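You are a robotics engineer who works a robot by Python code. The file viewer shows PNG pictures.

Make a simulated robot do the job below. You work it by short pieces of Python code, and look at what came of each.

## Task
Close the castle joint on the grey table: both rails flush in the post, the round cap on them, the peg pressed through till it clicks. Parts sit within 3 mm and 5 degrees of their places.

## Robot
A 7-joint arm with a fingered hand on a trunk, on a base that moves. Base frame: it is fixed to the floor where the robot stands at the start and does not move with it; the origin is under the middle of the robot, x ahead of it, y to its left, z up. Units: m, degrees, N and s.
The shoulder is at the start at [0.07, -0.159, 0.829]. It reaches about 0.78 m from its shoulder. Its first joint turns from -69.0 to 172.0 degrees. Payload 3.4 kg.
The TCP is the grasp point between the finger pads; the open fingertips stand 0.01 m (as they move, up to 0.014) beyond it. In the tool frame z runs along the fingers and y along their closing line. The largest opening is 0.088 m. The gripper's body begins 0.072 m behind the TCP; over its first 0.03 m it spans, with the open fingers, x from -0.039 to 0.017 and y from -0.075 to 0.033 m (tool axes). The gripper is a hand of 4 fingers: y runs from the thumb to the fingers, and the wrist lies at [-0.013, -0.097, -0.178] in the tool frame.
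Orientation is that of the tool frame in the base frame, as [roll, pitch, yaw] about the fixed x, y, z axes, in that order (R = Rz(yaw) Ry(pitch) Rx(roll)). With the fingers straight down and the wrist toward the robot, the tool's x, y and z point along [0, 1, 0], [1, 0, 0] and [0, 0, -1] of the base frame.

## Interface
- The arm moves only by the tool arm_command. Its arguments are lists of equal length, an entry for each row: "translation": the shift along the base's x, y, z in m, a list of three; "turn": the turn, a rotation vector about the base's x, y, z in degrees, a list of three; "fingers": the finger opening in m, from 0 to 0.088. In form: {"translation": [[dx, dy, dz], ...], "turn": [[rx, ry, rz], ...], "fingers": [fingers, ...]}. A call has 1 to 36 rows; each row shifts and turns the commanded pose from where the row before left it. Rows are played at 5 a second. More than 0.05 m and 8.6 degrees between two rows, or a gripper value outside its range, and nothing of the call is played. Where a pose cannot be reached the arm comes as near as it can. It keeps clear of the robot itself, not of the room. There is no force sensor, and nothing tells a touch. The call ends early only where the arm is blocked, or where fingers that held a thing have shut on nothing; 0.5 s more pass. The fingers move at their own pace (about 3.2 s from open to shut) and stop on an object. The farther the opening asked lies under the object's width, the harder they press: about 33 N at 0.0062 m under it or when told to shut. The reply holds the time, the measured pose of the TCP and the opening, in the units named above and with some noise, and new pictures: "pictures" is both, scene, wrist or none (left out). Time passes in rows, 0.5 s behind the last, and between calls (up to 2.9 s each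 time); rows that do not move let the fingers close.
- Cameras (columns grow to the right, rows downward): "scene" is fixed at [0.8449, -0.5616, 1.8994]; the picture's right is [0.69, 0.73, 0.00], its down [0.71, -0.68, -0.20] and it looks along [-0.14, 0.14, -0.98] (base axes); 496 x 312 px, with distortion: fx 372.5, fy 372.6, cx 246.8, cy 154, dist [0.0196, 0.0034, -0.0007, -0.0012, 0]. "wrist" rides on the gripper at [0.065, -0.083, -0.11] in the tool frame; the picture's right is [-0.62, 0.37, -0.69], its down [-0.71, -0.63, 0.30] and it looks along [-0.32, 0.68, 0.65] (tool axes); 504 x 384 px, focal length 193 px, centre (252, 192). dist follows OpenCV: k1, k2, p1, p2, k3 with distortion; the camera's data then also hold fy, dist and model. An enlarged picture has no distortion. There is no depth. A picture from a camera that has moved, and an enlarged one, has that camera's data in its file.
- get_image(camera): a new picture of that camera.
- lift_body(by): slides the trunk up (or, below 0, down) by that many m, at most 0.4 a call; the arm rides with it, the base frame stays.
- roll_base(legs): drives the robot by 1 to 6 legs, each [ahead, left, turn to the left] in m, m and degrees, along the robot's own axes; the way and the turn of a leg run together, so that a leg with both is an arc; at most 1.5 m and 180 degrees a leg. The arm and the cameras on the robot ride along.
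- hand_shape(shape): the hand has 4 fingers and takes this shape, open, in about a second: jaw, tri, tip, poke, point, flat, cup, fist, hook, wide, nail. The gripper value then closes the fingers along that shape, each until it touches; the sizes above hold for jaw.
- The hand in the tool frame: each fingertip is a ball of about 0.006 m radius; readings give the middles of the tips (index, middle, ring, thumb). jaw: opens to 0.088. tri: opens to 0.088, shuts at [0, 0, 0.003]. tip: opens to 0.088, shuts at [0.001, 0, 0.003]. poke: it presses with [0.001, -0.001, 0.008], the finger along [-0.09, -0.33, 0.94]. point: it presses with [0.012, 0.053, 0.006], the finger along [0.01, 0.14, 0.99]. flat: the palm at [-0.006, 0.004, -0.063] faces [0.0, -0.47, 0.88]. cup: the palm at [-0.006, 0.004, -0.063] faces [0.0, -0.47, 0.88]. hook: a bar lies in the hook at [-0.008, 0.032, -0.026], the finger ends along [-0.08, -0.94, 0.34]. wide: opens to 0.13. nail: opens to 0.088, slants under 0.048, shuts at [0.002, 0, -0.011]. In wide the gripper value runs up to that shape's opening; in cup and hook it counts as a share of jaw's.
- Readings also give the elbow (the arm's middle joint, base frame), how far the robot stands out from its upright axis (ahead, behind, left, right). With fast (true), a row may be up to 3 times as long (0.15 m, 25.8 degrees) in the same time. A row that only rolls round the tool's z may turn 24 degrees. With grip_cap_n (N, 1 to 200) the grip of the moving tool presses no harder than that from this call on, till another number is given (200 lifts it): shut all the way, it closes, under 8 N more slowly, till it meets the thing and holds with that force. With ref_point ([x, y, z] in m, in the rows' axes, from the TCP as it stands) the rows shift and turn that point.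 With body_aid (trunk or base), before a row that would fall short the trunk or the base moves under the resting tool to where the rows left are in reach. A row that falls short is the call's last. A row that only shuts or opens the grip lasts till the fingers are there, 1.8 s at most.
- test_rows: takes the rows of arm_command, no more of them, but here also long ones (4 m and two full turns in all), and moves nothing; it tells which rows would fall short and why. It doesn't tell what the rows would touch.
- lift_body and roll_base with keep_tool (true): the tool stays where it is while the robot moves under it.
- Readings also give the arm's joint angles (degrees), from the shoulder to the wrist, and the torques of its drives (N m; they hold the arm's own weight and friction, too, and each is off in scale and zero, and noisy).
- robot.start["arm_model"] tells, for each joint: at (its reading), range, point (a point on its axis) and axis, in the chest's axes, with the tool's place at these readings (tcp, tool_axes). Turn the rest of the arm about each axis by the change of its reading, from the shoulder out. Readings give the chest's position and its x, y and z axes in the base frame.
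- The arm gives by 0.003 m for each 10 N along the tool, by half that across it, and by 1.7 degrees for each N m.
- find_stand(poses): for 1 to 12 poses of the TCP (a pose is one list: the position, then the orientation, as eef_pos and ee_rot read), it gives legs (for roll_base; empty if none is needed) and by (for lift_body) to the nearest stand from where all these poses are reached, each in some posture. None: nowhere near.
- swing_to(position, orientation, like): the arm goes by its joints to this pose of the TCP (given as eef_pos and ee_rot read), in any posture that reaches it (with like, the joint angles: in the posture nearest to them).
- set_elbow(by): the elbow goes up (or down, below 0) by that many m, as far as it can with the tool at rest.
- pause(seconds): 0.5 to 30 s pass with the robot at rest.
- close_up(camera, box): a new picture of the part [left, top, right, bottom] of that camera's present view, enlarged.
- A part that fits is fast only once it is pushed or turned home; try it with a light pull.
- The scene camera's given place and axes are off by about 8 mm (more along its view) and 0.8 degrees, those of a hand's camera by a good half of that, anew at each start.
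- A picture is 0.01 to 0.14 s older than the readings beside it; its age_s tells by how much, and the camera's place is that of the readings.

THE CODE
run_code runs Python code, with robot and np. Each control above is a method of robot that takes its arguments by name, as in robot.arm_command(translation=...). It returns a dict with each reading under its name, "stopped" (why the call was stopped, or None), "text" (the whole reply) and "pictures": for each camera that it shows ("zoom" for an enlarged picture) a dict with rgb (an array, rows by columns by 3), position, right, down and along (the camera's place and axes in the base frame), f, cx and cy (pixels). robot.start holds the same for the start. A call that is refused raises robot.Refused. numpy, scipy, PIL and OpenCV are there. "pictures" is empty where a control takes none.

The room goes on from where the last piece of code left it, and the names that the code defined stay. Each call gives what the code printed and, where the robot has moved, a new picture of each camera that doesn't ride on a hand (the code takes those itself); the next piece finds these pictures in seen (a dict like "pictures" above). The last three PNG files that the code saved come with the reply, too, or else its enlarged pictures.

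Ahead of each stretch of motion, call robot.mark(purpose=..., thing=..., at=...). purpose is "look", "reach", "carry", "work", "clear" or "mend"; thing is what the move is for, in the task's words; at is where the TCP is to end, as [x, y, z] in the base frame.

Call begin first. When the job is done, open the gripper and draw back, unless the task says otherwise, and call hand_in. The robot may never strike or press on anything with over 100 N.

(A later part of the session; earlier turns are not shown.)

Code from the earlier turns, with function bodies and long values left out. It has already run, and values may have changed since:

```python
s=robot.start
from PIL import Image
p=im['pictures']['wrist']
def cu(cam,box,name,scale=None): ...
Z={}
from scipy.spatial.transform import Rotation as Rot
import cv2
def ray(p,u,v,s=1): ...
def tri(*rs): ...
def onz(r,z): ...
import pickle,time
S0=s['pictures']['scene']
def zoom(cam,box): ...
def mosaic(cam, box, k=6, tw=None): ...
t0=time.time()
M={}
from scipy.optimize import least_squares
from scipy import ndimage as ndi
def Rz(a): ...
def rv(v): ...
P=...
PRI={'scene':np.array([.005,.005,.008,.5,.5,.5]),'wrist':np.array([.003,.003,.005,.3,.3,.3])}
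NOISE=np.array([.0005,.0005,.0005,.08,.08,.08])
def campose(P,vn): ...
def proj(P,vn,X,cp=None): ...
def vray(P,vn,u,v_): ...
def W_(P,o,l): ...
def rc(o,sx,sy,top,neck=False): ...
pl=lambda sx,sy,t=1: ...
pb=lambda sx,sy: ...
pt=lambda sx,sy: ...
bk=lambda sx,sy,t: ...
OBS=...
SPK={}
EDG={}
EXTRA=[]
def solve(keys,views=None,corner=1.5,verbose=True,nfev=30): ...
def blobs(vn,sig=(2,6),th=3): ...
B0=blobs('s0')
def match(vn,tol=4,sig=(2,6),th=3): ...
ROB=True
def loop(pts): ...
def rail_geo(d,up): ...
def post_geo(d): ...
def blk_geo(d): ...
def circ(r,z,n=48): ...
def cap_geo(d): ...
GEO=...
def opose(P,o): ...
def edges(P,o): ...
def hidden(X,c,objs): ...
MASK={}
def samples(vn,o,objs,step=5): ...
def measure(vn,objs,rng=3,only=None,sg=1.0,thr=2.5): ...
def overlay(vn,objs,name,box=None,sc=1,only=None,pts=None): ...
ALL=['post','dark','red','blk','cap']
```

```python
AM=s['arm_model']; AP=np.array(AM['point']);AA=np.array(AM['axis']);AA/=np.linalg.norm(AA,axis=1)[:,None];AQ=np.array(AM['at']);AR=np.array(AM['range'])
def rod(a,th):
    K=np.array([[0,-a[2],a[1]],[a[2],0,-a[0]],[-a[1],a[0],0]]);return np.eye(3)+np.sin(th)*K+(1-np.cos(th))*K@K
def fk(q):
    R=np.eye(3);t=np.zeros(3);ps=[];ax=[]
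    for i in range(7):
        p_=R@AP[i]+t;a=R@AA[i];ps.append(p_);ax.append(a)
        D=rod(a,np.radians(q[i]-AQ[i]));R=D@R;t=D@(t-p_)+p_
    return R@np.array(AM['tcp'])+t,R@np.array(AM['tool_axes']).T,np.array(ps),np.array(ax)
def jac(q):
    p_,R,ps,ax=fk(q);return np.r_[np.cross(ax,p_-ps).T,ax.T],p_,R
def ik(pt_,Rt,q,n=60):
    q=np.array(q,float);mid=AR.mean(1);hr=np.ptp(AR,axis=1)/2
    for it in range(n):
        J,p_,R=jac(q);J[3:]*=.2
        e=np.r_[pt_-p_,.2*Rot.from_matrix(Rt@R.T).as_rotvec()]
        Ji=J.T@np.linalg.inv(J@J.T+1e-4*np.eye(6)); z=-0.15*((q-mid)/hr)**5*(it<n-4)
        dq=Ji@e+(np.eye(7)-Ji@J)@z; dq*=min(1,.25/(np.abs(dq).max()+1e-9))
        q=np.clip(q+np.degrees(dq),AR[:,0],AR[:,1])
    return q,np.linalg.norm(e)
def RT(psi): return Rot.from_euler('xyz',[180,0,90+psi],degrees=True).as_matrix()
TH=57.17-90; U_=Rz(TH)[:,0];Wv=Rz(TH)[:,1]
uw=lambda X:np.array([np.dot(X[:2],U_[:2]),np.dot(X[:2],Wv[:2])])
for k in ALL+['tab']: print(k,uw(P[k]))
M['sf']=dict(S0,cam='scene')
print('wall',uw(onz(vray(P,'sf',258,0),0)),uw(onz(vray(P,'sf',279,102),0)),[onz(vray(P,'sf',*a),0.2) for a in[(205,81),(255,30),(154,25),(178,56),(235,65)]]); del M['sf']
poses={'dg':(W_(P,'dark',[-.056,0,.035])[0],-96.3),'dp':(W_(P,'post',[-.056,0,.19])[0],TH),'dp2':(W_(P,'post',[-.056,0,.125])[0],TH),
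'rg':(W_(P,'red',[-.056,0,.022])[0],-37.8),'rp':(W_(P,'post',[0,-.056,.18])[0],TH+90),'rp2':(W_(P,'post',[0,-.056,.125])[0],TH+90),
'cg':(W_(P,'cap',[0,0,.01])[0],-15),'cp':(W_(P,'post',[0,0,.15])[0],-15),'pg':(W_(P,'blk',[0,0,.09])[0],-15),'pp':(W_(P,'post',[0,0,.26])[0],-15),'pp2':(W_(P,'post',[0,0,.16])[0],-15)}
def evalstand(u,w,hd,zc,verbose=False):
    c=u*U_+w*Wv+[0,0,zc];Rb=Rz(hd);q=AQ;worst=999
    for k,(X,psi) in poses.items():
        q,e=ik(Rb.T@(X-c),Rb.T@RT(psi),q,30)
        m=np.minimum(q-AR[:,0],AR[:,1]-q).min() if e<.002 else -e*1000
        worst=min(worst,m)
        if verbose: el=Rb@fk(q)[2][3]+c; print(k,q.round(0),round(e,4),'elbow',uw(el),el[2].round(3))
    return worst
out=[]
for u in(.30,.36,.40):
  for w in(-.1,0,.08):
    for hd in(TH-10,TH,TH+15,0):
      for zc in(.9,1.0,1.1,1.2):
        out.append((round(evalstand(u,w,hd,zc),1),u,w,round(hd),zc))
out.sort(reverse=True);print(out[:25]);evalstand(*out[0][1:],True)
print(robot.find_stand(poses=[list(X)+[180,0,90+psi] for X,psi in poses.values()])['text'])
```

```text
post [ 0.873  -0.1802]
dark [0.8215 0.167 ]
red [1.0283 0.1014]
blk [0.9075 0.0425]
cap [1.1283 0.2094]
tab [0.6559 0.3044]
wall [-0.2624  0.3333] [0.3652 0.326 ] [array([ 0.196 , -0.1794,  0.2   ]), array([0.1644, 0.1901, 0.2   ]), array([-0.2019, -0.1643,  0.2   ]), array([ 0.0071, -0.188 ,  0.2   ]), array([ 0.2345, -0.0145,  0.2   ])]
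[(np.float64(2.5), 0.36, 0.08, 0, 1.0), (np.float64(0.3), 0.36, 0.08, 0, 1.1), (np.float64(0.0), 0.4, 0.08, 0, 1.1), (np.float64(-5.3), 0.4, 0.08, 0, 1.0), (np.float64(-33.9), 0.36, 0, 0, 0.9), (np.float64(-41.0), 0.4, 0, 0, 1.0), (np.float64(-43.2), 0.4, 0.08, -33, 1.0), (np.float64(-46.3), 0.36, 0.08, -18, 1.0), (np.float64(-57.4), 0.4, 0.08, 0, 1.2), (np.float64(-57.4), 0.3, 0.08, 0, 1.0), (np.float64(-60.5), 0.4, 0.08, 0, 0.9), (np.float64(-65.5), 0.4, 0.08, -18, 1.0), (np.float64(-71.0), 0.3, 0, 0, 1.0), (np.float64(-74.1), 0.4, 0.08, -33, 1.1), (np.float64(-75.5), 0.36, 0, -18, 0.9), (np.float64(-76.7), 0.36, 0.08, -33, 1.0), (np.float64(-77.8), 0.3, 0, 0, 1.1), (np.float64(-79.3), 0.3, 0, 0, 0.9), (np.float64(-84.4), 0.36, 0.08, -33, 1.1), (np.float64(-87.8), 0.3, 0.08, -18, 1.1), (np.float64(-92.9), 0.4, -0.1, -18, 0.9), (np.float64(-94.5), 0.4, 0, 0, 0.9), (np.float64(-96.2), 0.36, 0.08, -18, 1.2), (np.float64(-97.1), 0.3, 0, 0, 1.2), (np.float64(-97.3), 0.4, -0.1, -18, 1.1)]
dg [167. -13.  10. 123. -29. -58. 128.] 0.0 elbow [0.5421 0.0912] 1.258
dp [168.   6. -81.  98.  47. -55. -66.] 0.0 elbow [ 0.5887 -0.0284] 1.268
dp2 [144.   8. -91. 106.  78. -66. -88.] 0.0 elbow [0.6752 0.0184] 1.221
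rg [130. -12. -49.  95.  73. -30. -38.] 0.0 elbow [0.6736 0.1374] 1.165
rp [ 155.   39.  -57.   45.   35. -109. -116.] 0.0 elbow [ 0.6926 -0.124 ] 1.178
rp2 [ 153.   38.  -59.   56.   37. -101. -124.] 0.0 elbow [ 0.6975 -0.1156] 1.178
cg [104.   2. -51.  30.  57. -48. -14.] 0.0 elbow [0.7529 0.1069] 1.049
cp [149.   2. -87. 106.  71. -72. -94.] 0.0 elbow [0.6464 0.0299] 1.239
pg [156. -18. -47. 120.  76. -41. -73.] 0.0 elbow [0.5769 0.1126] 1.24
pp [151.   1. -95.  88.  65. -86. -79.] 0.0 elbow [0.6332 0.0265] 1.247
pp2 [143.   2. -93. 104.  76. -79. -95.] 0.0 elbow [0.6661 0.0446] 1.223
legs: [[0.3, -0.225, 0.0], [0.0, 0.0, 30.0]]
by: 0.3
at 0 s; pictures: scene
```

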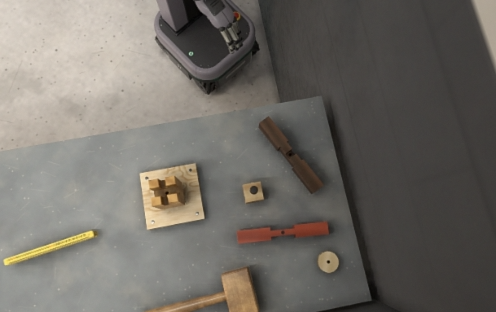

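```python
def bfk(q):
    N=len(q);R=np.tile(np.eye(3),(N,1,1));t=np.zeros((N,3));ps=[];ax=[]
    for i in range(7):
        a=AA[i];K=np.array([[0,-a[2],a[1]],[a[2],0,-a[0]],[-a[1],a[0],0]]);th=np.radians(q[:,i]-AQ[i])[:,None,None]
        D=np.eye(3)+np.sin(th)*K+(1-np.cos(th))*(K@K)
        p_=R@AP[i]+t;ps.append(p_);ax.append(R@a);R=R@D;t=p_-R@AP[i]
    return R@np.array(AM['tcp'])+t,R@np.array(AM['tool_axes']).T,np.stack(ps,1),np.stack(ax,1)
def bik(pt_,Rt,q,n=50,mg=6):
    q=q.copy();lo=AR[:,0]+mg;hi=AR[:,1]-mg;lo[3]=15;mid=AR.mean(1);hr=np.ptp(AR,axis=1)/2
    for it in range(n):
        p_,R,ps,ax=bfk(q);J=np.concatenate([np.cross(ax,p_[:,None]-ps),.2*ax],2).transpose(0,2,1)
        e=np.c_[pt_-p_,.2*Rot.from_matrix(Rt@R.transpose(0,2,1)).as_rotvec()]
        z=-0.15*((q-mid)/hr)**5*(it<n-5); Wt=np.ones_like(q)
        for _ in range(2):
            Jw=J*Wt[:,None];zz=z*Wt
            dq=zz+(Jw.transpose(0,2,1)@np.linalg.solve(Jw@Jw.transpose(0,2,1)+1e-4*np.eye(6),(e-(Jw@zz[...,None])[...,0])[...,None]))[...,0]
            Wt=Wt*~(((q<=lo)&(dq<0))|((q>=hi)&(dq>0)))
        dq*=np.minimum(1,.3/(np.abs(dq).max(1)+1e-9))[:,None]
        q=np.clip(q+np.degrees(dq),lo,hi)
    return q,np.linalg.norm(e,axis=1)
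pts={'dark':W_(P,'dark',[0,0,.035])[0],'red':W_(P,'red',[0,0,.022])[0],'cap':W_(P,'cap',[0,0,.01])[0],'peg':W_(P,'blk',[0,0,.09])[0],'pl':W_(P,'post',[0,0,.125])[0],'ph':W_(P,'post',[0,0,.25])[0]}
psis=np.arange(-135,166,15)
seeds=np.array([[140,20,-40,70,30,-70,-30],[100,50,-40,70,30,-70,-90],[150,0,0,100,0,-60,60],[120,0,-70,90,70,-60,0]],float)
def reachmap(u,w,hd,zc):
    c=u*U_+w*Wv+[0,0,zc];Rb=Rz(hd)
    T=np.array([Rb.T@(X-c) for X in pts.values() for a in psis for _ in seeds]);RR=np.array([Rb.T@RT(a) for a in psis for _ in seeds]*len(pts))
    q,e=bik(T,RR,np.tile(seeds,(len(pts)*len(psis),1)))
    ok=(e<.002).reshape(len(pts),len(psis),-1).any(2)
    print((u,w,round(hd),zc),' '.join(k+':'+''.join(('#' if a else '0') if o else ('.' if a else ',') for o,a in zip(r,psis)) for k,r in zip(pts,ok)))
print(psis)
for u,w,hd in[(.38,.03,TH),(.35,0,0),(.35,-.1,0),(.34,0,20),(.34,-.1,20),(.34,-.2,20),(.36,-.1,40),(.36,-.25,40)]:
    for zc in(.95,1.05,1.15): reachmap(u,w,hd,zc)
```

```text
[-135 -120 -105  -90  -75  -60  -45  -30  -15    0   15   30   45   60   75   90  105  120  135  150  165]
(0.38, 0.03, -33, 0.95) dark:...######0#########.. red:.....####0##......... cap:.........,........... peg:.########0######..... pl:##.....##0#####...... ph:###....##0###........
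(0.38, 0.03, -33, 1.05) dark:..#######0##########. red:.....####0##......... cap:.........,........... peg:#########0########... pl:#####.###0########..# ph:##.....##0#####......
(0.38, 0.03, -33, 1.15) dark:..#######0#########.. red:.....####0##......... cap:.........,........... peg:#########0########... pl:#########0########### ph:####...##0#######...#
(0.35, 0, 0, 0.95) dark:#########0########### red:...######0####....... cap:.........,........... peg:######..#0########... pl:####.####0######..... ph:#########0###........
(0.35, 0, 0, 1.05) dark:#########0########### red:..#######0####....... cap:.........,........... peg:#########0########### pl:#########0########### ph:#####.###0#####......
(0.35, 0, 0, 1.15) dark:#########0########### red:...######0####....... cap:.........,........... peg:#########0########### pl:#########0########### ph:#########0###########
(0.35, -0.1, 0, 0.95) dark:..#######0#########.. red:.....####0###........ cap:.........,........... peg:.########0#######.... pl:###......0#######.... ph:###......0####.......
(0.35, -0.1, 0, 1.05) dark:.########0##########. red:....#####0###........ cap:.........,........... peg:#########0#########.. pl:#########0########### ph:###......0######.....
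(0.35, -0.1, 0, 1.15) dark:#########0##########. red:.....####0###........ cap:.........,........... peg:#########0##########. pl:#########0########### ph:####....#0###########
(0.34, 0, 20, 0.95) dark:#####....,.########## red:.########0#####...... cap:.........,........... peg:#########0########... pl:#########0####......# ph:#########0#..........
(0.34, 0, 20, 1.05) dark:#########0########### red:.########0#####...... cap:.......##0........... peg:#########0########### pl:#########0########### ph:#########0###........
(0.34, 0, 20, 1.15) dark:#########0########### red:.########0#####...... cap:.........,........... peg:#########0########### pl:#########0########### ph:#########0#######.###
(0.34, -0.1, 20, 0.95) dark:#########0##########. red:...######0####....... cap:.........,........... peg:#########0########... pl:#########0######..... ph:#########0###........
(0.34, -0.1, 20, 1.05) dark:#########0########### red:...######0####....... cap:.........,........... peg:#########0########### pl:#########0########### ph:#########0#####......
(0.34, -0.1, 20, 1.15) dark:#########0########### red:...######0####....... cap:.........,........... peg:#########0########### pl:#########0########### ph:#########0###########
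(0.34, -0.2, 20, 0.95) dark:...######0########... red:......###0###........ cap:.........,........... peg:..#######0#######.... pl:#####....0#######.... ph:.########0####.......
(0.34, -0.2, 20, 1.05) dark:..#######0#########.. red:.....####0###........ cap:.........,........... peg:#########0#########.. pl:#########0########### ph:####.#...0#######....
(0.34, -0.2, 20, 1.15) dark:..#######0########... red:......###0###........ cap:.........,........... peg:#########0#########.. pl:#########0########### ph:#########0###########
(0.36, -0.1, 40, 0.95) dark:#########0########### red:.########0#####...... cap:.......##0........... peg:#########0#########.. pl:#########0####......# ph:#########0#..........
(0.36, -0.1, 40, 1.05) dark:#########0########### red:#########0######..... cap:.......##0........... peg:#########0########### pl:#########0######...## ph:#########0###........
(0.36, -0.1, 40, 1.15) dark:#########0########### red:.########0#####...... cap:........#,........... peg:#########0########### pl:#########0#####....## ph:#########0######...##
(0.36, -0.25, 40, 0.95) dark:..#######0#########.. red:....#####0####....... cap:.........,........... peg:.########0########... pl:#########0#######.... ph:#########0###........
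(0.36, -0.25, 40, 1.05) dark:.########0##########. red:....#####0####....... cap:.........,........... peg:#########0##########. pl:#########0########.## ph:#########0######.....
(0.36, -0.25, 40, 1.15) dark:.########0##########. red:.....####0####....... cap:.........,........... peg:#########0########### pl:######...0########### ph:#########0########.##
at 0 s; pictures: none, as the robot has not moved
```

```python
poses={'dg':(W_(P,'dark',[-.056,0,.035])[0],-96.3),'dgh':(W_(P,'dark',[-.056,0,.14])[0],-96.3),'dp':(W_(P,'post',[-.056,0,.2])[0],TH),'dp2':(W_(P,'post',[-.056,0,.125])[0],TH),
'rg':(W_(P,'red',[-.056,0,.022])[0],-37.8),'rp':(W_(P,'post',[0,-.056,.19])[0],TH+90),'rp2':(W_(P,'post',[0,-.056,.125])[0],TH+90),'rpc':(W_(P,'post',[0,0,.19])[0],TH+90),
'cg':(W_(P,'cap',[0,0,.0])[0],-15),'cp':(W_(P,'post',[0,0,.15])[0],-40),'pg':(W_(P,'blk',[0,0,.09])[0],-40),'pp':(W_(P,'post',[0,0,.26])[0],-40)}
stands=[(u,w,hd,zc) for hd,u in[(20,.34),(30,.35),(40,.36),(50,.38),(57,.39)] for w in(0,-.05,-.1,-.15,-.2) for zc in(1.03,1.08,1.13,1.18)]
T=[];RR=[]
for u,w,hd,zc in stands:
    c=u*U_+w*Wv+[0,0,zc];Rb=Rz(hd)
    for X,a in poses.values():
        for _ in seeds: T.append(Rb.T@(X-c));RR.append(Rb.T@RT(a))
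T=np.array(T);RR=np.array(RR);sc=0
for mg in(4,10,16,22,28):
    q,e=bik(T,RR,np.tile(seeds,(len(T)//4,1)),mg=mg)
    sc=sc+(e<.002).reshape(len(stands),len(poses),4).any(2)
    if mg==4: q4=q.reshape(len(stands),len(poses),4,7)[:,8,0,3]
print(list(poses))
for i in np.argsort(-(sc.min(1)*100+sc.sum(1)))[:22]: print(stands[i],sc[i],q4[i].round())
M['sb']=mosaic('scene',[130,0,290,110],k=3); Image.fromarray(M['sb']['rgb']).save('a.png')
M['wb']=mosaic('wrist',[80,100,260,384],k=3); Image.fromarray(M['wb']['rgb']).save('b.png')
```

```text
['dg', 'dgh', 'dp', 'dp2', 'rg', 'rp', 'rp2', 'rpc', 'cg', 'cp', 'pg', 'pp']
(0.35, 0, 30, 1.18) [3 3 5 5 5 3 4 2 5 3 2 3] 29.0
(0.35, 0, 30, 1.13) [3 2 5 5 5 2 3 2 5 3 2 4] 40.0
(0.35, -0.05, 30, 1.13) [4 2 4 3 5 3 4 3 5 2 3 3] 15.0
(0.36, -0.05, 40, 1.18) [4 3 4 4 5 3 3 2 5 2 2 3] 31.0
(0.36, -0.1, 40, 1.08) [4 2 4 3 5 2 3 2 5 2 3 4] 29.0
(0.35, -0.05, 30, 1.08) [4 2 4 3 5 2 3 2 5 2 3 4] 29.0
(0.36, -0.05, 40, 1.13) [3 2 4 4 5 2 3 2 5 2 2 4] 41.0
(0.34, 0, 20, 1.08) [3 1 5 4 5 2 3 2 5 3 3 5] 19.0
(0.36, -0.1, 40, 1.13) [4 3 3 2 5 3 4 3 5 1 3 3] 15.0
(0.36, 0, 40, 1.18) [2 2 5 5 5 1 2 2 5 3 2 4] 44.0
(0.35, 0, 30, 1.08) [3 1 4 5 5 1 2 2 5 3 2 4] 45.0
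(0.38, -0.15, 50, 1.13) [5 3 2 2 5 2 3 3 5 1 3 2] 23.0
(0.38, -0.15, 50, 1.08) [4 3 3 2 5 2 3 2 5 1 3 3] 32.0
(0.39, -0.2, 57, 1.03) [4 3 3 2 5 1 2 2 5 2 3 3] 15.0
(0.35, -0.05, 30, 1.03) [3 1 4 4 5 1 2 1 5 3 2 4] 32.0
(0.36, -0.1, 40, 1.03) [3 1 3 3 5 1 2 1 5 3 3 4] 32.0
(0.38, -0.05, 50, 1.18) [3 2 4 4 5 1 2 1 5 2 2 3] 49.0
(0.36, -0.05, 40, 1.08) [3 1 3 4 5 1 2 1 5 3 2 4] 46.0
(0.38, -0.1, 50, 1.18) [4 3 3 3 5 2 2 2 5 1 2 2] 36.0
(0.38, -0.1, 50, 1.13) [4 3 2 3 5 2 2 2 5 1 2 3] 45.0
(0.38, -0.15, 50, 1.03) [3 2 3 3 5 1 2 1 5 2 3 3] 35.0
(0.39, -0.15, 57, 1.13) [5 3 2 2 5 2 2 2 5 1 2 2] 37.0
at 0 s; pictures: a.png, b.png
```

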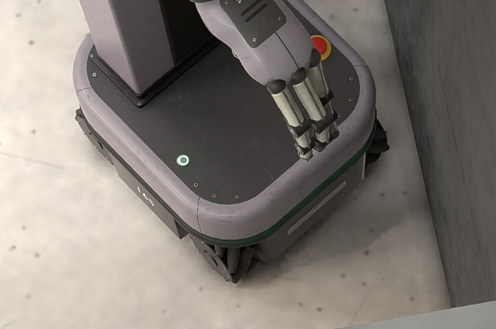

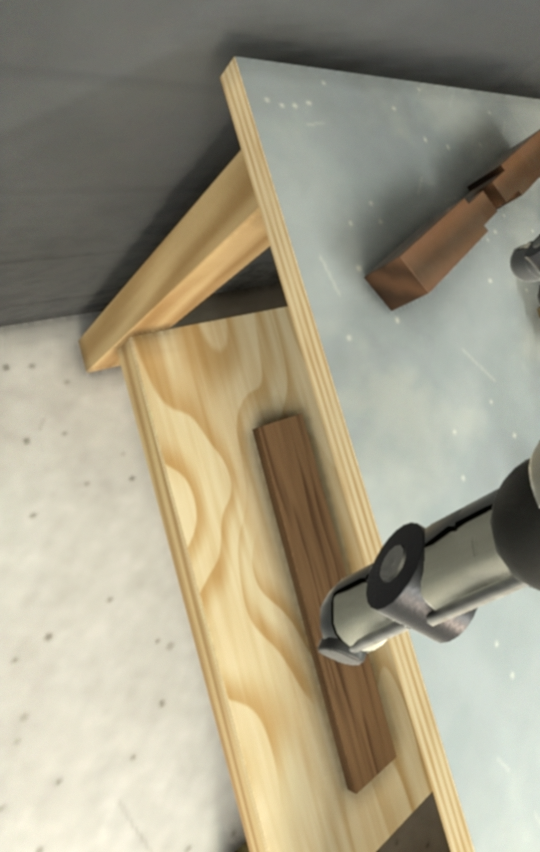

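```python
print('leg',uw(onz(vray(P,'wb',88,373),0)),uw(onz(vray(P,'wb',79,340),0)))
M.pop('sb');M.pop('wb')
LOG=[]
def show(r):
    global last
    last=r;LOG.append({k:v for k,v in r.items() if k!='pictures'})
    print({k:r.get(k) for k in('stopped','time_s','eef_pos','ee_rot','opening','joint angles','joint torques','robot x, y, heading','chest position')})
    extra=[l for l in r['text'].split('\n') if l.split(':')[0] not in r]
    if extra: print(extra)
robot.mark(purpose='reach',thing='dark rail',at=[0.748,-0.335,1.113])
show(robot.lift_body(by=0.32,keep_tool=True))
if not last['stopped']:
    show(robot.roll_base(legs=[[0.186,-0.230,15]]))
print(last['text'])
```

```text
leg [0.6987 0.2263] [0.698  0.2863]
{'stopped': None, 'time_s': 5.2, 'eef_pos': [0.4811, -0.2666, 1.1133], 'ee_rot': [-179.9, -0.1, 89.9], 'opening': 0.0876, 'joint angles': [166.9, -7.5, -28.2, 112.8, 52.1, -33.5, -60.6], 'joint torques': [6.12, -0.05, -0.83, -4.34, 0.26, 0.26, 0.07], 'robot x, y, heading': [0.0014, -0.0036, 0.1], 'chest position': [0.0006, -0.0013, 1.1482]}
{'stopped': None, 'time_s': 7.6, 'eef_pos': [0.7467, -0.3471, 1.1128], 'ee_rot': [-179.9, -0.3, 103.9], 'opening': 0.0876, 'joint angles': [166.9, -7.5, -28.2, 112.7, 52.1, -33.6, -60.6], 'joint torques': [6.5, -0.73, -1.08, -4.82, 0.19, 0.13, 0.1], 'robot x, y, heading': [0.2189, -0.2051, 14.1], 'chest position': [0.2167, -0.2051, 1.1477]}
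time_s: 7.6
eef_pos: [0.7467, -0.3471, 1.1128]
ee_rot: [-179.9, -0.3, 103.9]
opening: 0.0876
shape: jaw
fingertips: [[0.0053, 0.0485, 0.0023], [-0.0089, 0.0501, 0.0034], [-0.023, 0.0506, 0.0], [0.0003, -0.0498, 0.001]]
joint angles: [166.9, -7.5, -28.2, 112.7, 52.1, -33.6, -60.6]
joint torques: [6.5, -0.73, -1.08, -4.82, 0.19, 0.13, 0.1]
elbow: [0.4009, -0.2957, 1.4153]
trunk travel left (down, up): [-0.771, 0.069]
robot x, y, heading: [0.2189, -0.2051, 14.1]
stands out: [0.545, 0.252, 0.246, 0.334]
chest position: [0.2167, -0.2051, 1.1477]
chest axes: [[0.9704, 0.2414, -0.0008], [-0.2414, 0.9704, 0.0016], [0.0012, -0.0014, 1.0]]
at 8 s; pictures: scene
```

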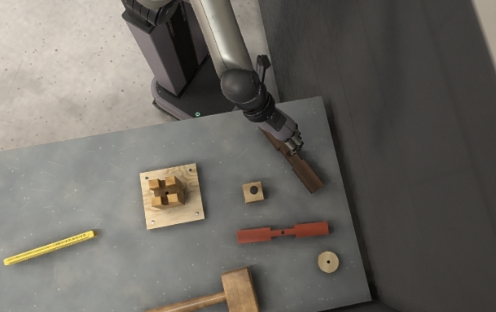

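```python
def tcp_of(r): return np.array(r['eef_pos']),Rot.from_euler('xyz',r['ee_rot'],degrees=True).as_matrix()
def wview(n,box=(60,0,400,384),k=5):
    M[n]=mosaic('wrist',box,k=k);P['n_'+n]=np.zeros(6);M[n]['tcp']=tcp_of(last)
    t,R=M[n]['tcp'];print(n,'cam in tool',R.T@(M[n]['position']-t),R.T@M[n]['right'],R.T@M[n]['along'])
M['w0']['tcp']=tcp_of(s);t,R=M['w0']['tcp'];print(R.T@(M['w0']['position']-t),R.T@M['w0']['right'],R.T@M['w0']['along'])
wview('w1')
overlay('w1',ALL,'a')
M['s1']=mosaic('scene',[215,45,320,165]); Image.fromarray(M['s1']['rgb']).save('b.png')
```

```text
[ 0.0635 -0.0837 -0.1087] [-0.6204  0.3679 -0.6926] [-0.3254  0.6828  0.6542]
w1 cam in tool [ 0.0662 -0.0829 -0.1095] [-0.6191  0.3677 -0.6939] [-0.3256  0.6838  0.653 ]
at 8 s; pictures: a.png, b.png
```

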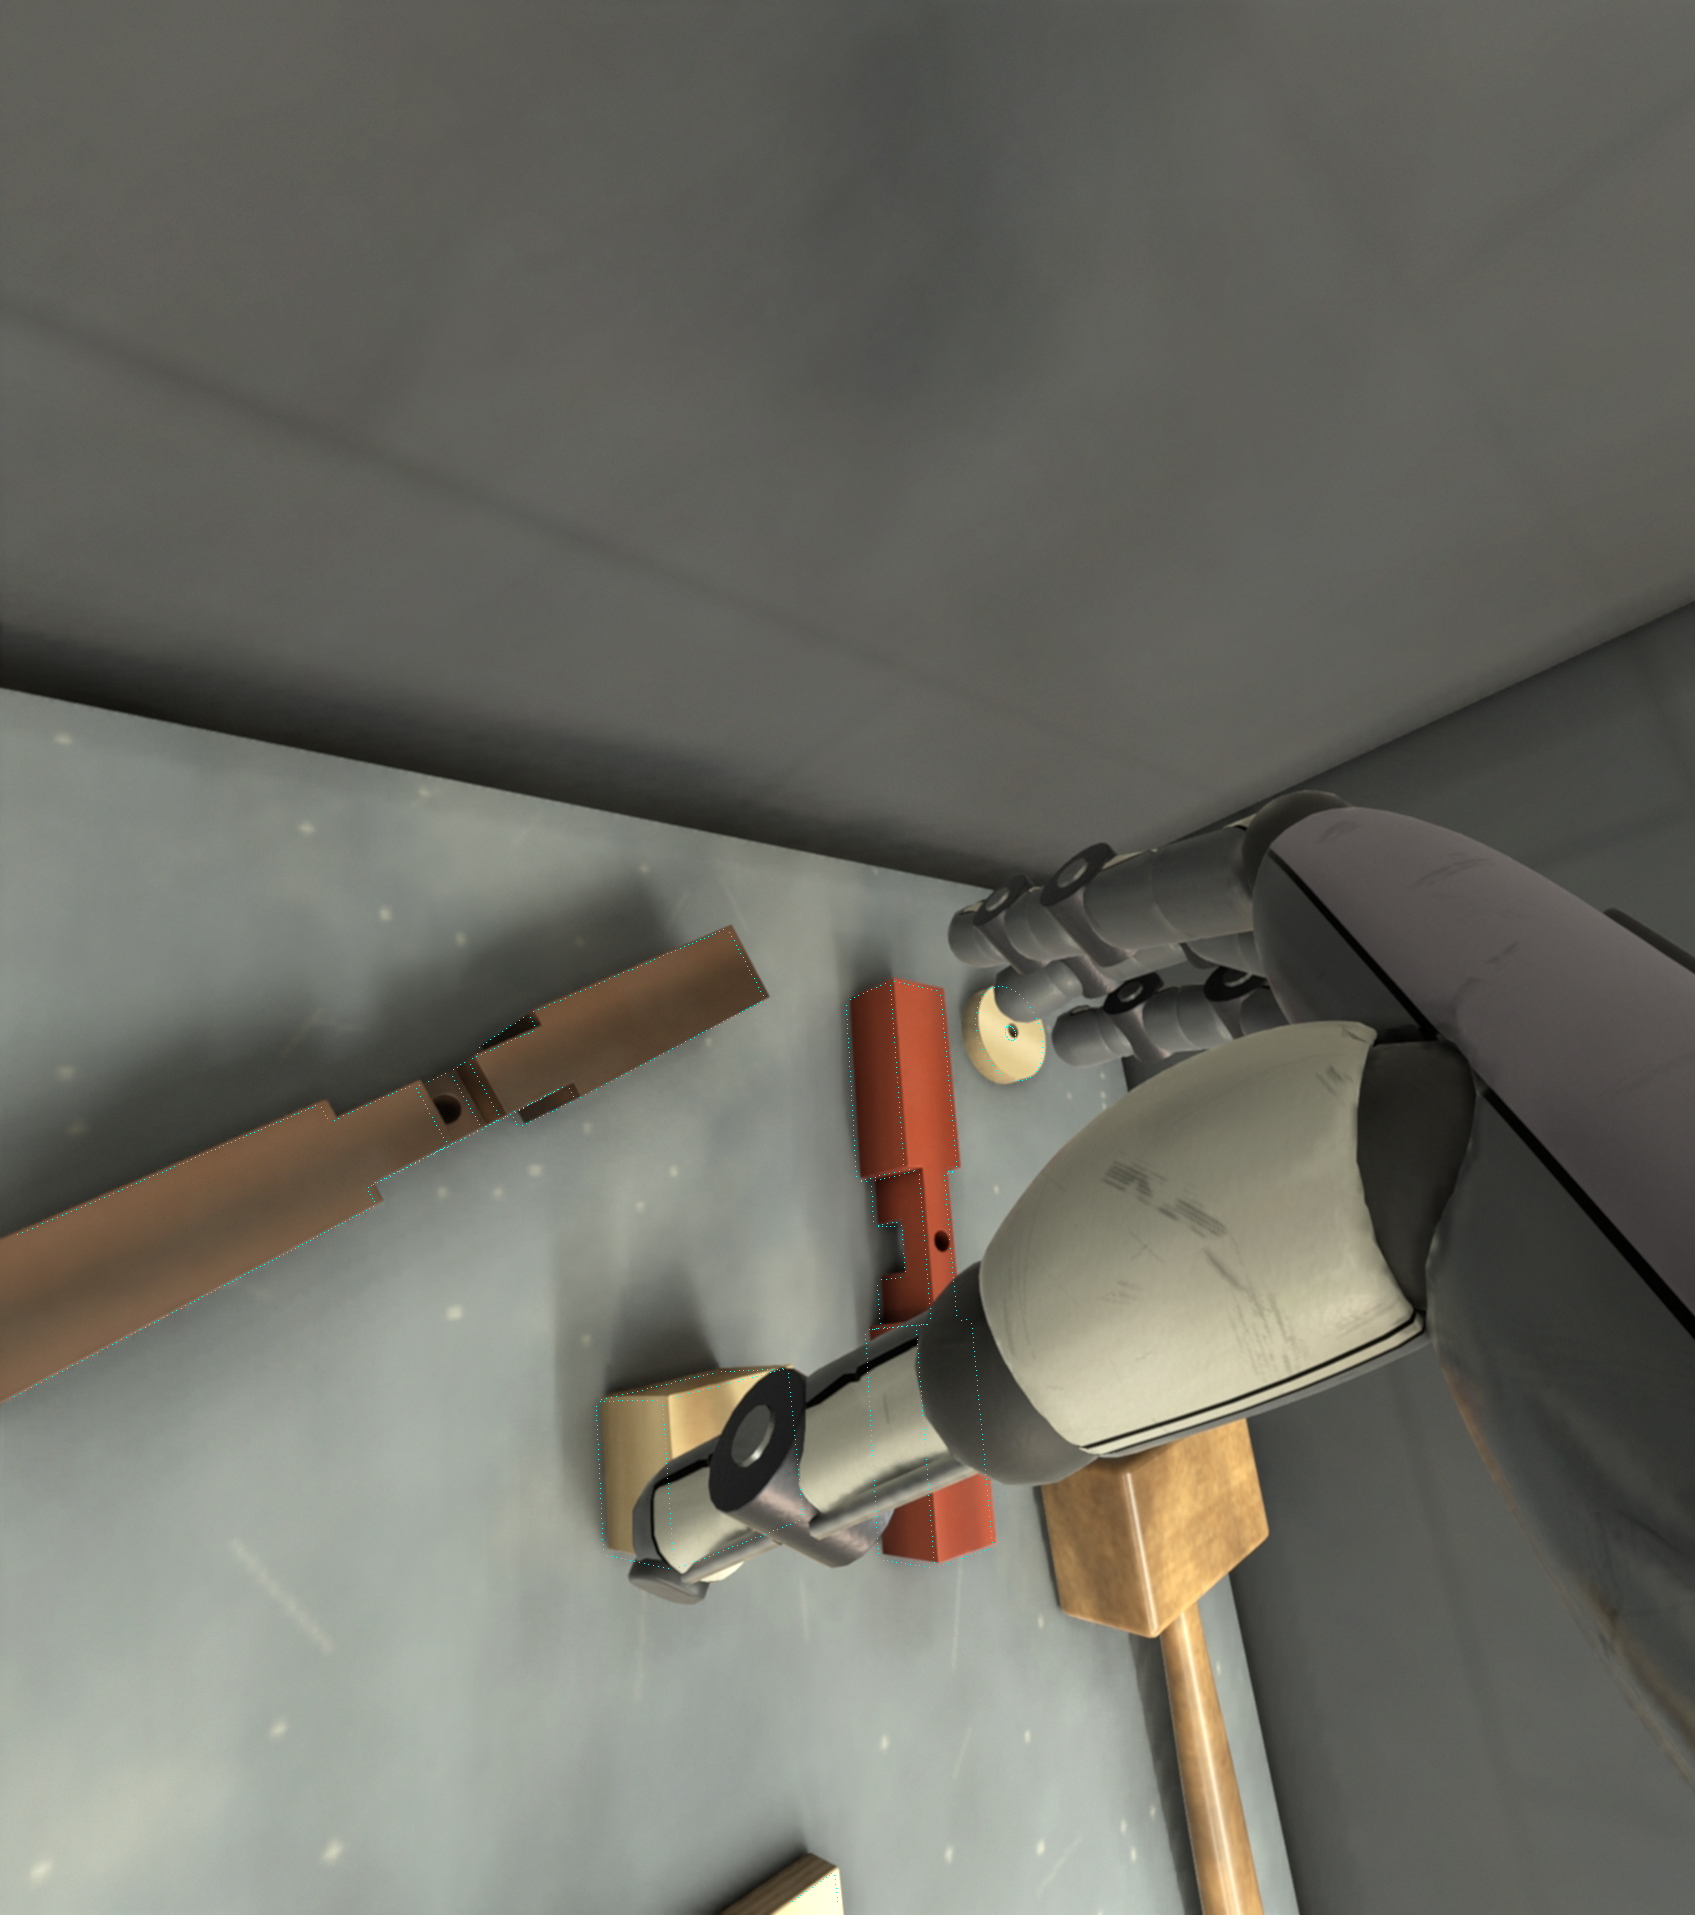

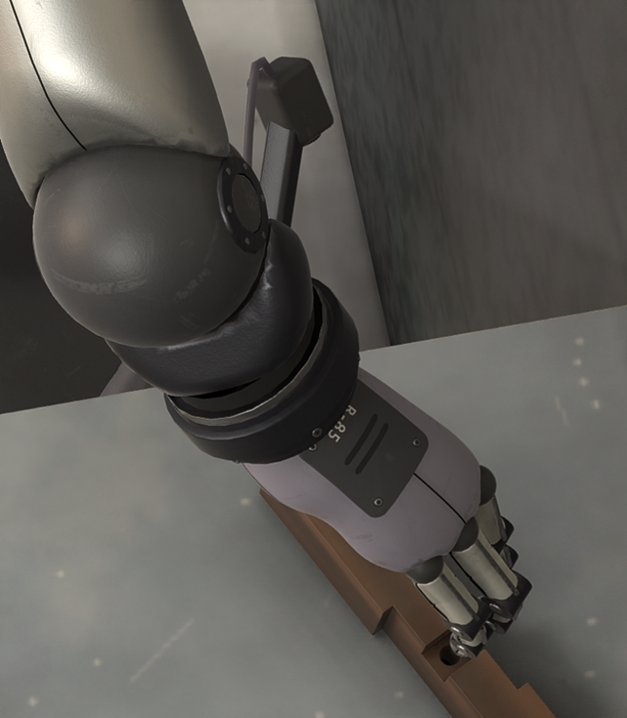

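```python
NOISE=np.array([.0008,.0008,.0008,.1,.1,.1])
match('w1',tol=10,sig=(3,8))
solve(['n_w1'],views=['w1'],verbose=False)
match('w1',tol=3,sig=(3,8))
for rng in(4,2):
    for vn in['s0','w0','w1']: measure(vn,ALL,rng)
    solve(list(P),verbose=rng==2)
reachmap(.293,-.053,14,1.148)
def seg_rows(wps,start=None):
    t,R=start or tcp_of(last);tr=[];tu=[]
    for X,Rn in wps:
        tr.append([float(a) for a in np.array(X)-t]);tu.append([float(a) for a in np.degrees(Rot.from_matrix(Rn@R.T).as_rotvec())]);t,R=np.array(X),Rn
    return tr,tu
def test(wps):
    tr,tu=seg_rows(wps);print(robot.test_rows(translation=tr,turn=tu,fingers=[0.05]*len(tr))['text'])
pz=lambda k:(poses[k][0],RT(poses[k][1]))
test([pz('dgh'),pz('dg'),pz('dgh'),pz('dp'),pz('dp2'),pz('dp'),pz('rg'),pz('rp'),pz('rp2')])
g2=lambda z:(W_(P,'dark',[.056,0,z])[0],RT(83.7))
test([g2(.14),g2(.035),g2(.14),pz('dp'),pz('dp2'),pz('dp'),pz('rg'),pz('rp'),pz('rp2')])
t,R=M['w1']['tcp']; overlay('w1',ALL,'a',(560,800,1300,1660),1.5,pts=np.array(last['fingertips'])@R.T+t)
```

```text
w1 152 95 38 [ 4.4805 -3.9832]
w1 152 95 37 [-0.0406 -0.0385]
scene [-0.003  -0.0054 -0.0138  0.6243  1.2017 -0.2188] +- [0.003  0.0032 0.0044 0.021  0.0438 0.1803]
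wrist [-0.0011 -0.0007  0.0073  0.1327 -0.0644 -0.0734] +- [0.0027 0.0025 0.0034 0.1393 0.0889 0.1335]
n_w0 [ 0.0005 -0.0004 -0.0002  0.0258 -0.0152  0.028 ] +- [0.0007 0.0007 0.0007 0.0699 0.0703 0.0698]
tz [0.8488] +- [0.0038]
post [ 0.6361 -0.6259 57.2033] +- [0.0033 0.0033 0.186 ]
postd [0.0328 0.1393 0.0112 0.0082 0.0504 0.0358 0.0793 0.0175 0.0013 0.0015] +- [0.0001 0.0006 0.0001 0.0001 0.0005 0.0002 0.0003 0.0001 0.     0.0001]
dark [ 0.7816 -0.3047 -6.2869] +- [0.0028 0.0025 0.1845]
darkd [0.1241 0.0166 0.0492 0.0333 0.0107 0.0087 0.0175] +- [0.0005 0.0001 0.0002 0.0002 0.0001 0.0001 0.0003]
red [ 0.9206 -0.4725 52.2177] +- [0.0032 0.0029 0.1849]
redd [0.1242 0.0168 0.0349 0.0332 0.0079 0.0117 0.0179] +- [0.0005 0.0001 0.0002 0.0002 0.0001 0.0002 0.0003]
cap [ 1.0637 -0.4359] +- [0.0034 0.003 ]
capd [0.028  0.0135 0.0044] +- [0.0001 0.0002 0.0001]
blk [ 0.7865 -0.4567 57.2366] +- [0.003  0.0028 0.21  ]
blkd [0.0248 0.0493] +- [0.0001 0.0003]
tab [ 0.7165 -0.0986 57.1798  0.5954] +- [0.0027 0.0024 0.2003 0.0026]
n_w1 [-0.0006  0.0003  0.0003 -0.0111  0.008  -0.0362] +- [0.0007 0.0007 0.0007 0.0701 0.0704 0.0698]
{'corner': (110, 0.49), 'spkw0': (88, 0.26), 'spkw1': (74, 0.49), 's0post': (742, 0.17), 's0dark': (377, 0.4), 's0red': (298, 0.12), 's0blk': (107, 0.18), 's0cap': (72, 0.22), 'w0post': (445, 0.33), 'w0dark': (257, 0.27), 'w0red': (93, 0.1), 'w0blk': (26, 0.76), 'w0cap': (71, 0.21), 'w1post': (18, 0.13), 'w1dark': (460, 0.23), 'w1red': (306, 0.11), 'w1blk': (115, 0.17), 'w1cap': (59, 0.18)}
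(0.293, -0.053, 14, 1.148) dark:#########0########### red:....#####0##......... cap:.........,........... peg:#########0#########.. pl:#########0########### ph:#########0#######...#
every row is in reach
fingertips at the last pose, as now bent (base frame): [[0.704, -0.609, 0.974], [0.717, -0.616, 0.973], [0.728, -0.624, 0.976], [0.655, -0.695, 0.975]]
every row is in reach
fingertips at the last pose, as now bent (base frame): [[0.704, -0.609, 0.974], [0.717, -0.616, 0.973], [0.728, -0.624, 0.976], [0.655, -0.695, 0.975]]
at 8 s; pictures: scene, a.png
```

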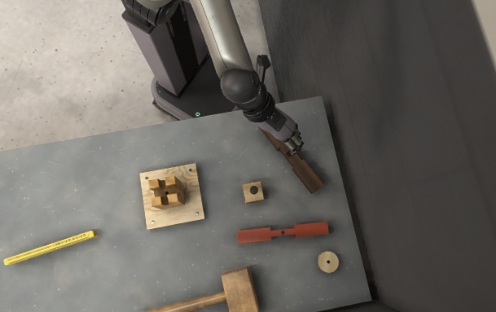

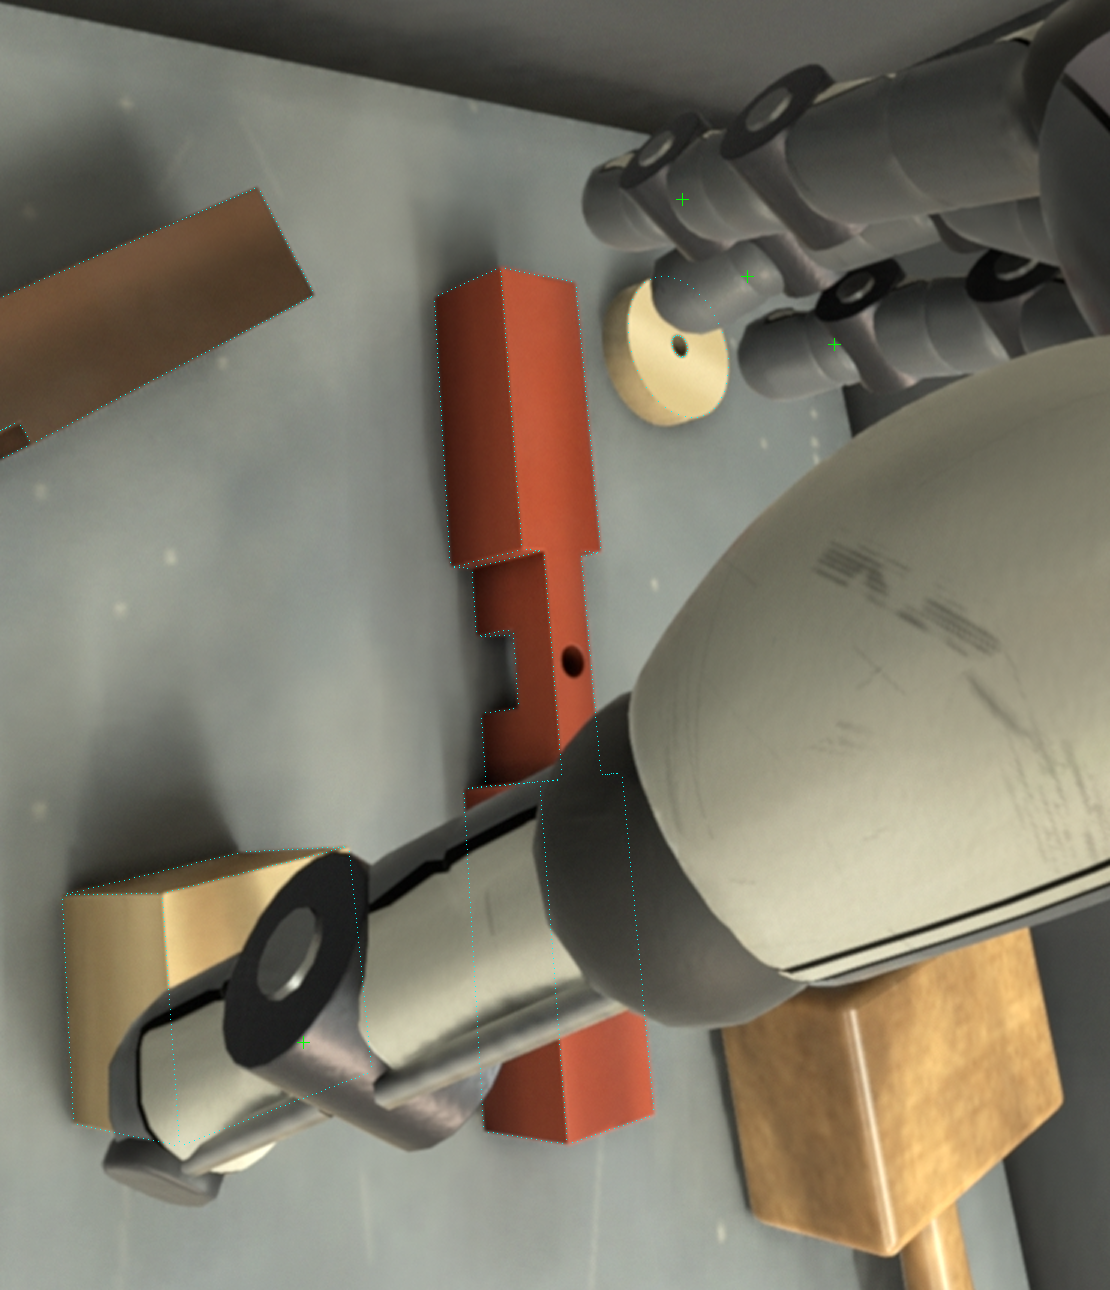

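```python
PRI['scene']=np.array([.006,.006,.02,.6,.6,.6]);PRI['wrist']=np.array([.004,.004,.01,.4,.4,.4])
TIPS0=np.array(last['fingertips'])
zz=zoom('wrist',[238,168,322,232]);Image.fromarray(zz['rgb']).resize((1512,1152),Image.BICUBIC).save('a.png');ZT1=zz
zz=zoom('wrist',[170,268,254,332]);Image.fromarray(zz['rgb']).resize((1008,768),Image.BICUBIC).save('b.png');ZT2=zz
Image.fromarray(M['s1']['rgb'][450:680,380:560]).resize((900,1150),Image.BICUBIC).save('c.png')
print(ZT1['f'],ZT1['cx'],ZT1['cy'],ZT2['f'],ZT2['cx'],ZT2['cy'])
t,R=M['w1']['tcp'];print((proj(P,'s1',TIPS0@R.T+t)-(380,450))*5)
```

```text
1159.4 84.0 144.0 1159.4 492.0 -456.0
[[ 626.5454  714.3924]
 [ 544.727   885.6191]
 [ 459.3209 1036.3216]
 [-526.1591   73.687 ]]
at 8 s; pictures: a.png, b.png, c.png
```

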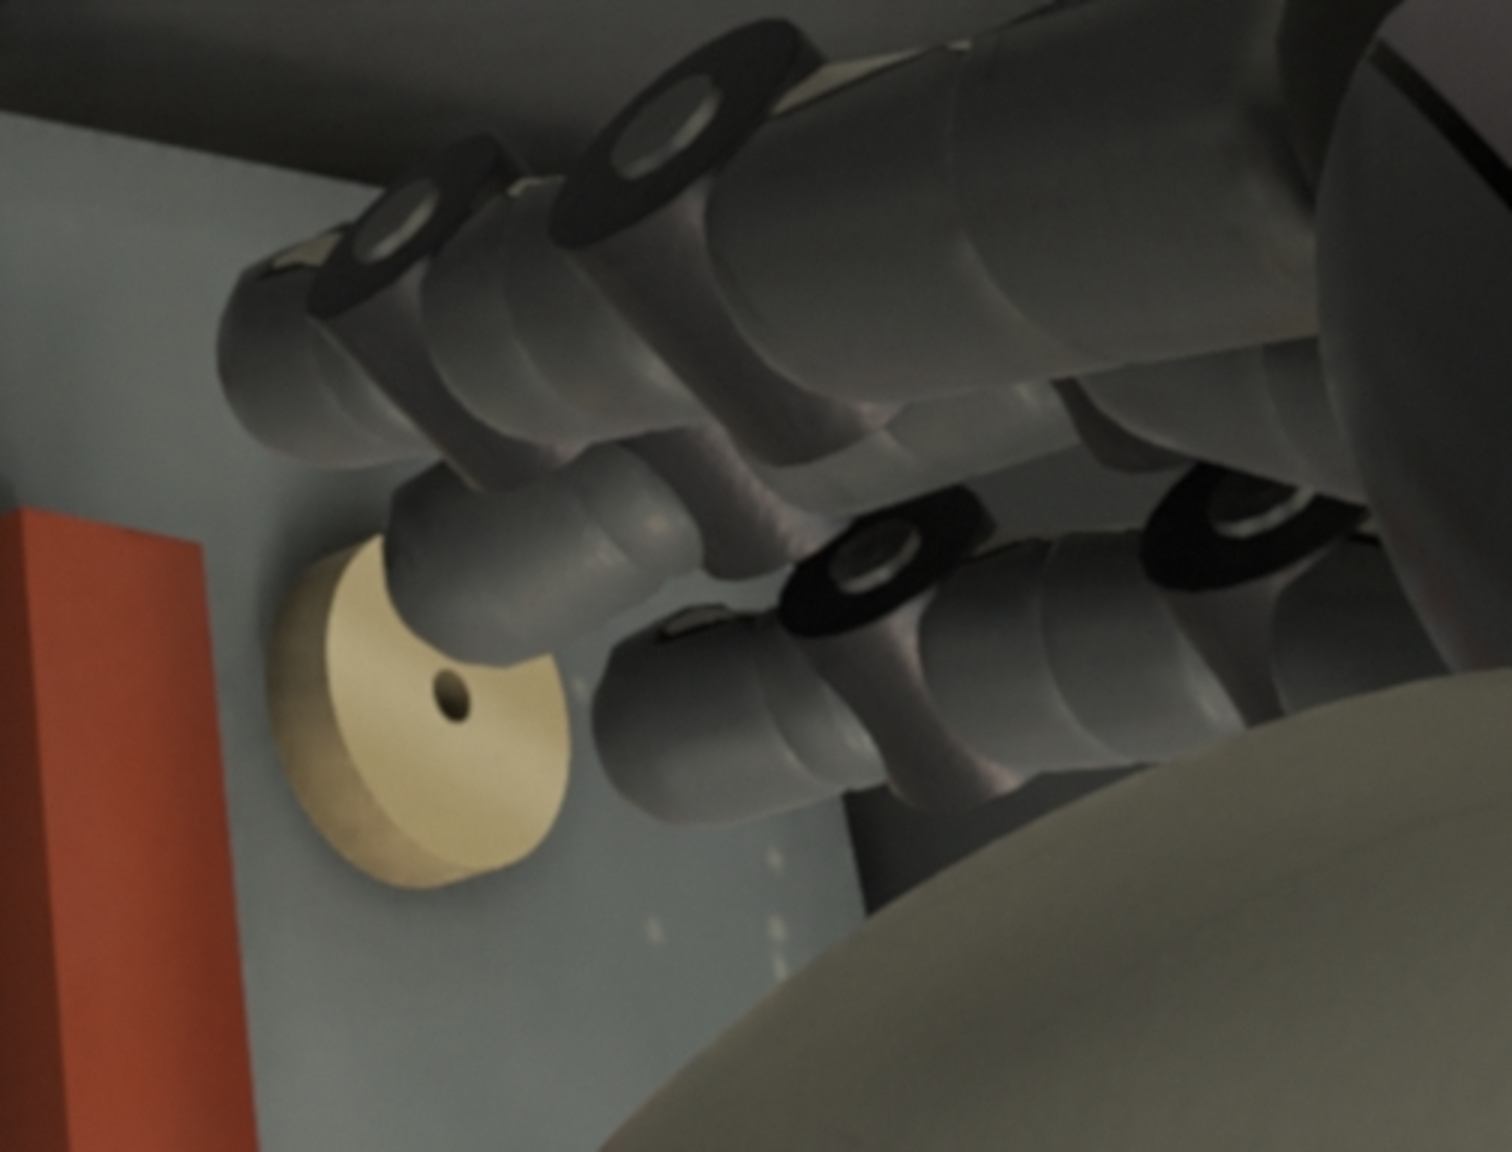

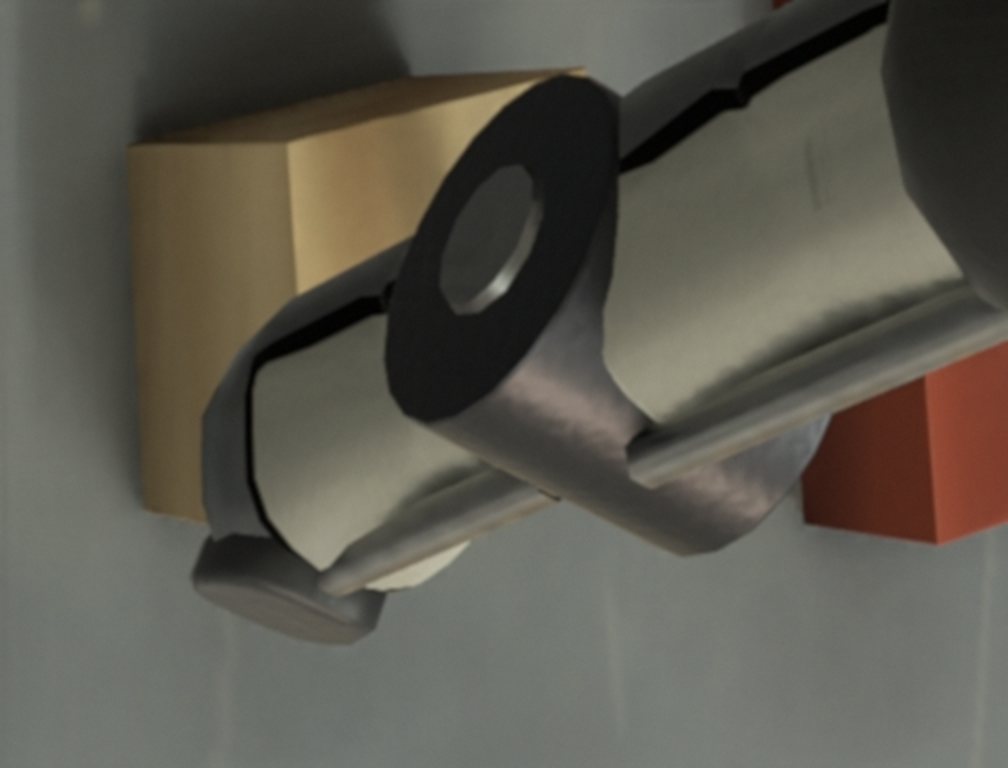

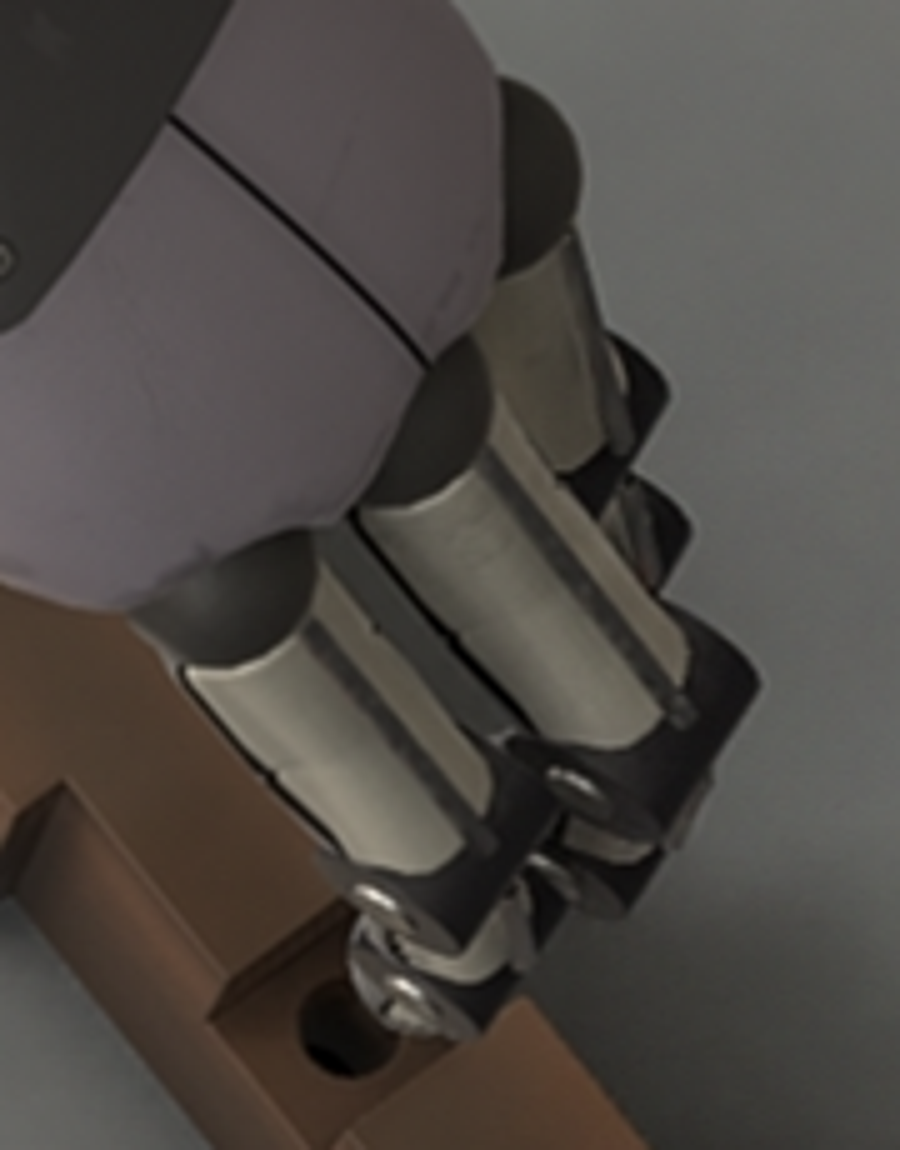

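```python
def mount_nom():
    ps=[];Rs=[]
    for n,v in M.items():
        if v['cam']=='wrist' and 'tcp' in v:
            t,R=v['tcp'];ps.append(R.T@(v['position']-t));Rs.append(R.T@np.array([v['right'],v['down'],v['along']]).T)
    ps+=[np.array([.065,-.083,-.11])]*6
    return np.mean(ps,0),Rot.from_matrix(Rs).mean().as_matrix()
MN=mount_nom()
def mount(Q): return MN[0]+MN[1]@Q['wrist'][:3],MN[1]@rv(Q['wrist'][3:])
nrm=lambda z,u,v,s_:[((u+.5)/s_-.5-z['cx'])/z['f'],((v+.5)/s_-.5-z['cy'])/z['f']]
TIPN=np.array([nrm(ZT1,328,355,3),nrm(ZT1,497,555,3),nrm(ZT1,698,718,3),nrm(ZT2,345,440,2)])
def tipres(Q):
    o,R=mount(Q);Y=(TIPS0-o)@R;return ((Y[:,:2]/Y[:,2:]-TIPN)/np.array([.003,.003,.003,.008])[:,None]).ravel()
EXTRA[:]=[tipres]
solve(list(P));print(tipres(P),mount(P)[0])
t,R=M['w1']['tcp'];print((proj(P,'s1',TIPS0@R.T+t)-(380,450))*5)
M['sh']=dict(Z['hand'],cam='scene');t,R=M['w0']['tcp'];overlay('sh',[],'a',(180,150,380,312),4,pts=TIPS0@R.T+t);M.pop('sh');
```

```text
scene [ 0.0001  0.0005 -0.0185  0.6241  1.1618 -0.4243] +- [0.0014 0.0018 0.0033 0.021  0.0442 0.1807]
wrist [ 0.0044 -0.002   0.0106  0.2786 -0.1216 -0.2111] +- [0.0004 0.0005 0.0013 0.1412 0.0894 0.1342]
n_w0 [ 0.0003 -0.0005 -0.0004  0.026  -0.0224  0.0291] +- [0.0007 0.0007 0.0007 0.0703 0.0707 0.0702]
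tz [0.8502] +- [0.0018]
post [ 0.643  -0.6292 57.4126] +- [0.0017 0.0017 0.1865]
postd [0.0328 0.1396 0.0112 0.0082 0.0505 0.0358 0.0795 0.0176 0.0013 0.0015] +- [0.0001 0.0006 0.0001 0.0001 0.0005 0.0002 0.0003 0.0001 0.     0.0001]
dark [ 0.7876 -0.3069 -6.0773] +- [0.0015 0.0009 0.185 ]
darkd [0.1243 0.0166 0.0493 0.0333 0.0107 0.0087 0.0176] +- [0.0005 0.0001 0.0002 0.0001 0.0001 0.0001 0.0003]
red [ 0.9275 -0.4745 52.4271] +- [0.0021 0.0014 0.1853]
redd [0.1244 0.0168 0.035  0.0333 0.0079 0.0118 0.0179] +- [0.0005 0.0001 0.0002 0.0002 0.0001 0.0002 0.0003]
cap [ 1.0707 -0.4372] +- [0.0025 0.0016]
capd [0.028  0.0136 0.0044] +- [0.0001 0.0002 0.0001]
blk [ 0.7931 -0.4591 57.4458] +- [0.0016 0.0012 0.2105]
blkd [0.0248 0.0494] +- [0.0001 0.0003]
tab [ 0.7217 -0.1006 57.3898  0.5965] +- [0.0015 0.0011 0.2007 0.0026]
n_w1 [-0.0004  0.0005  0.0003 -0.0127  0.0031 -0.0369] +- [0.0007 0.0007 0.0007 0.0705 0.0708 0.0702]
{'corner': (110, 0.49), 'spkw0': (88, 0.27), 'spkw1': (74, 0.48), 's0post': (742, 0.17), 's0dark': (377, 0.4), 's0red': (298, 0.12), 's0blk': (107, 0.18), 's0cap': (72, 0.22), 'w0post': (445, 0.33), 'w0dark': (257, 0.27), 'w0red': (93, 0.1), 'w0blk': (26, 0.77), 'w0cap': (71, 0.21), 'w1post': (18, 0.13), 'w1dark': (460, 0.23), 'w1red': (306, 0.11), 'w1blk': (115, 0.17), 'w1cap': (59, 0.18)}
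[-0.1008  0.6286 -0.4633 -0.4826  0.6684 -0.1034  0.1909 -0.2113] [ 0.0602 -0.073  -0.1065]
[[ 585.06    643.2975]
 [ 502.978   813.1278]
 [ 417.1447  962.1185]
 [-558.6323    2.725 ]]
at 8 s; pictures: a.png
```

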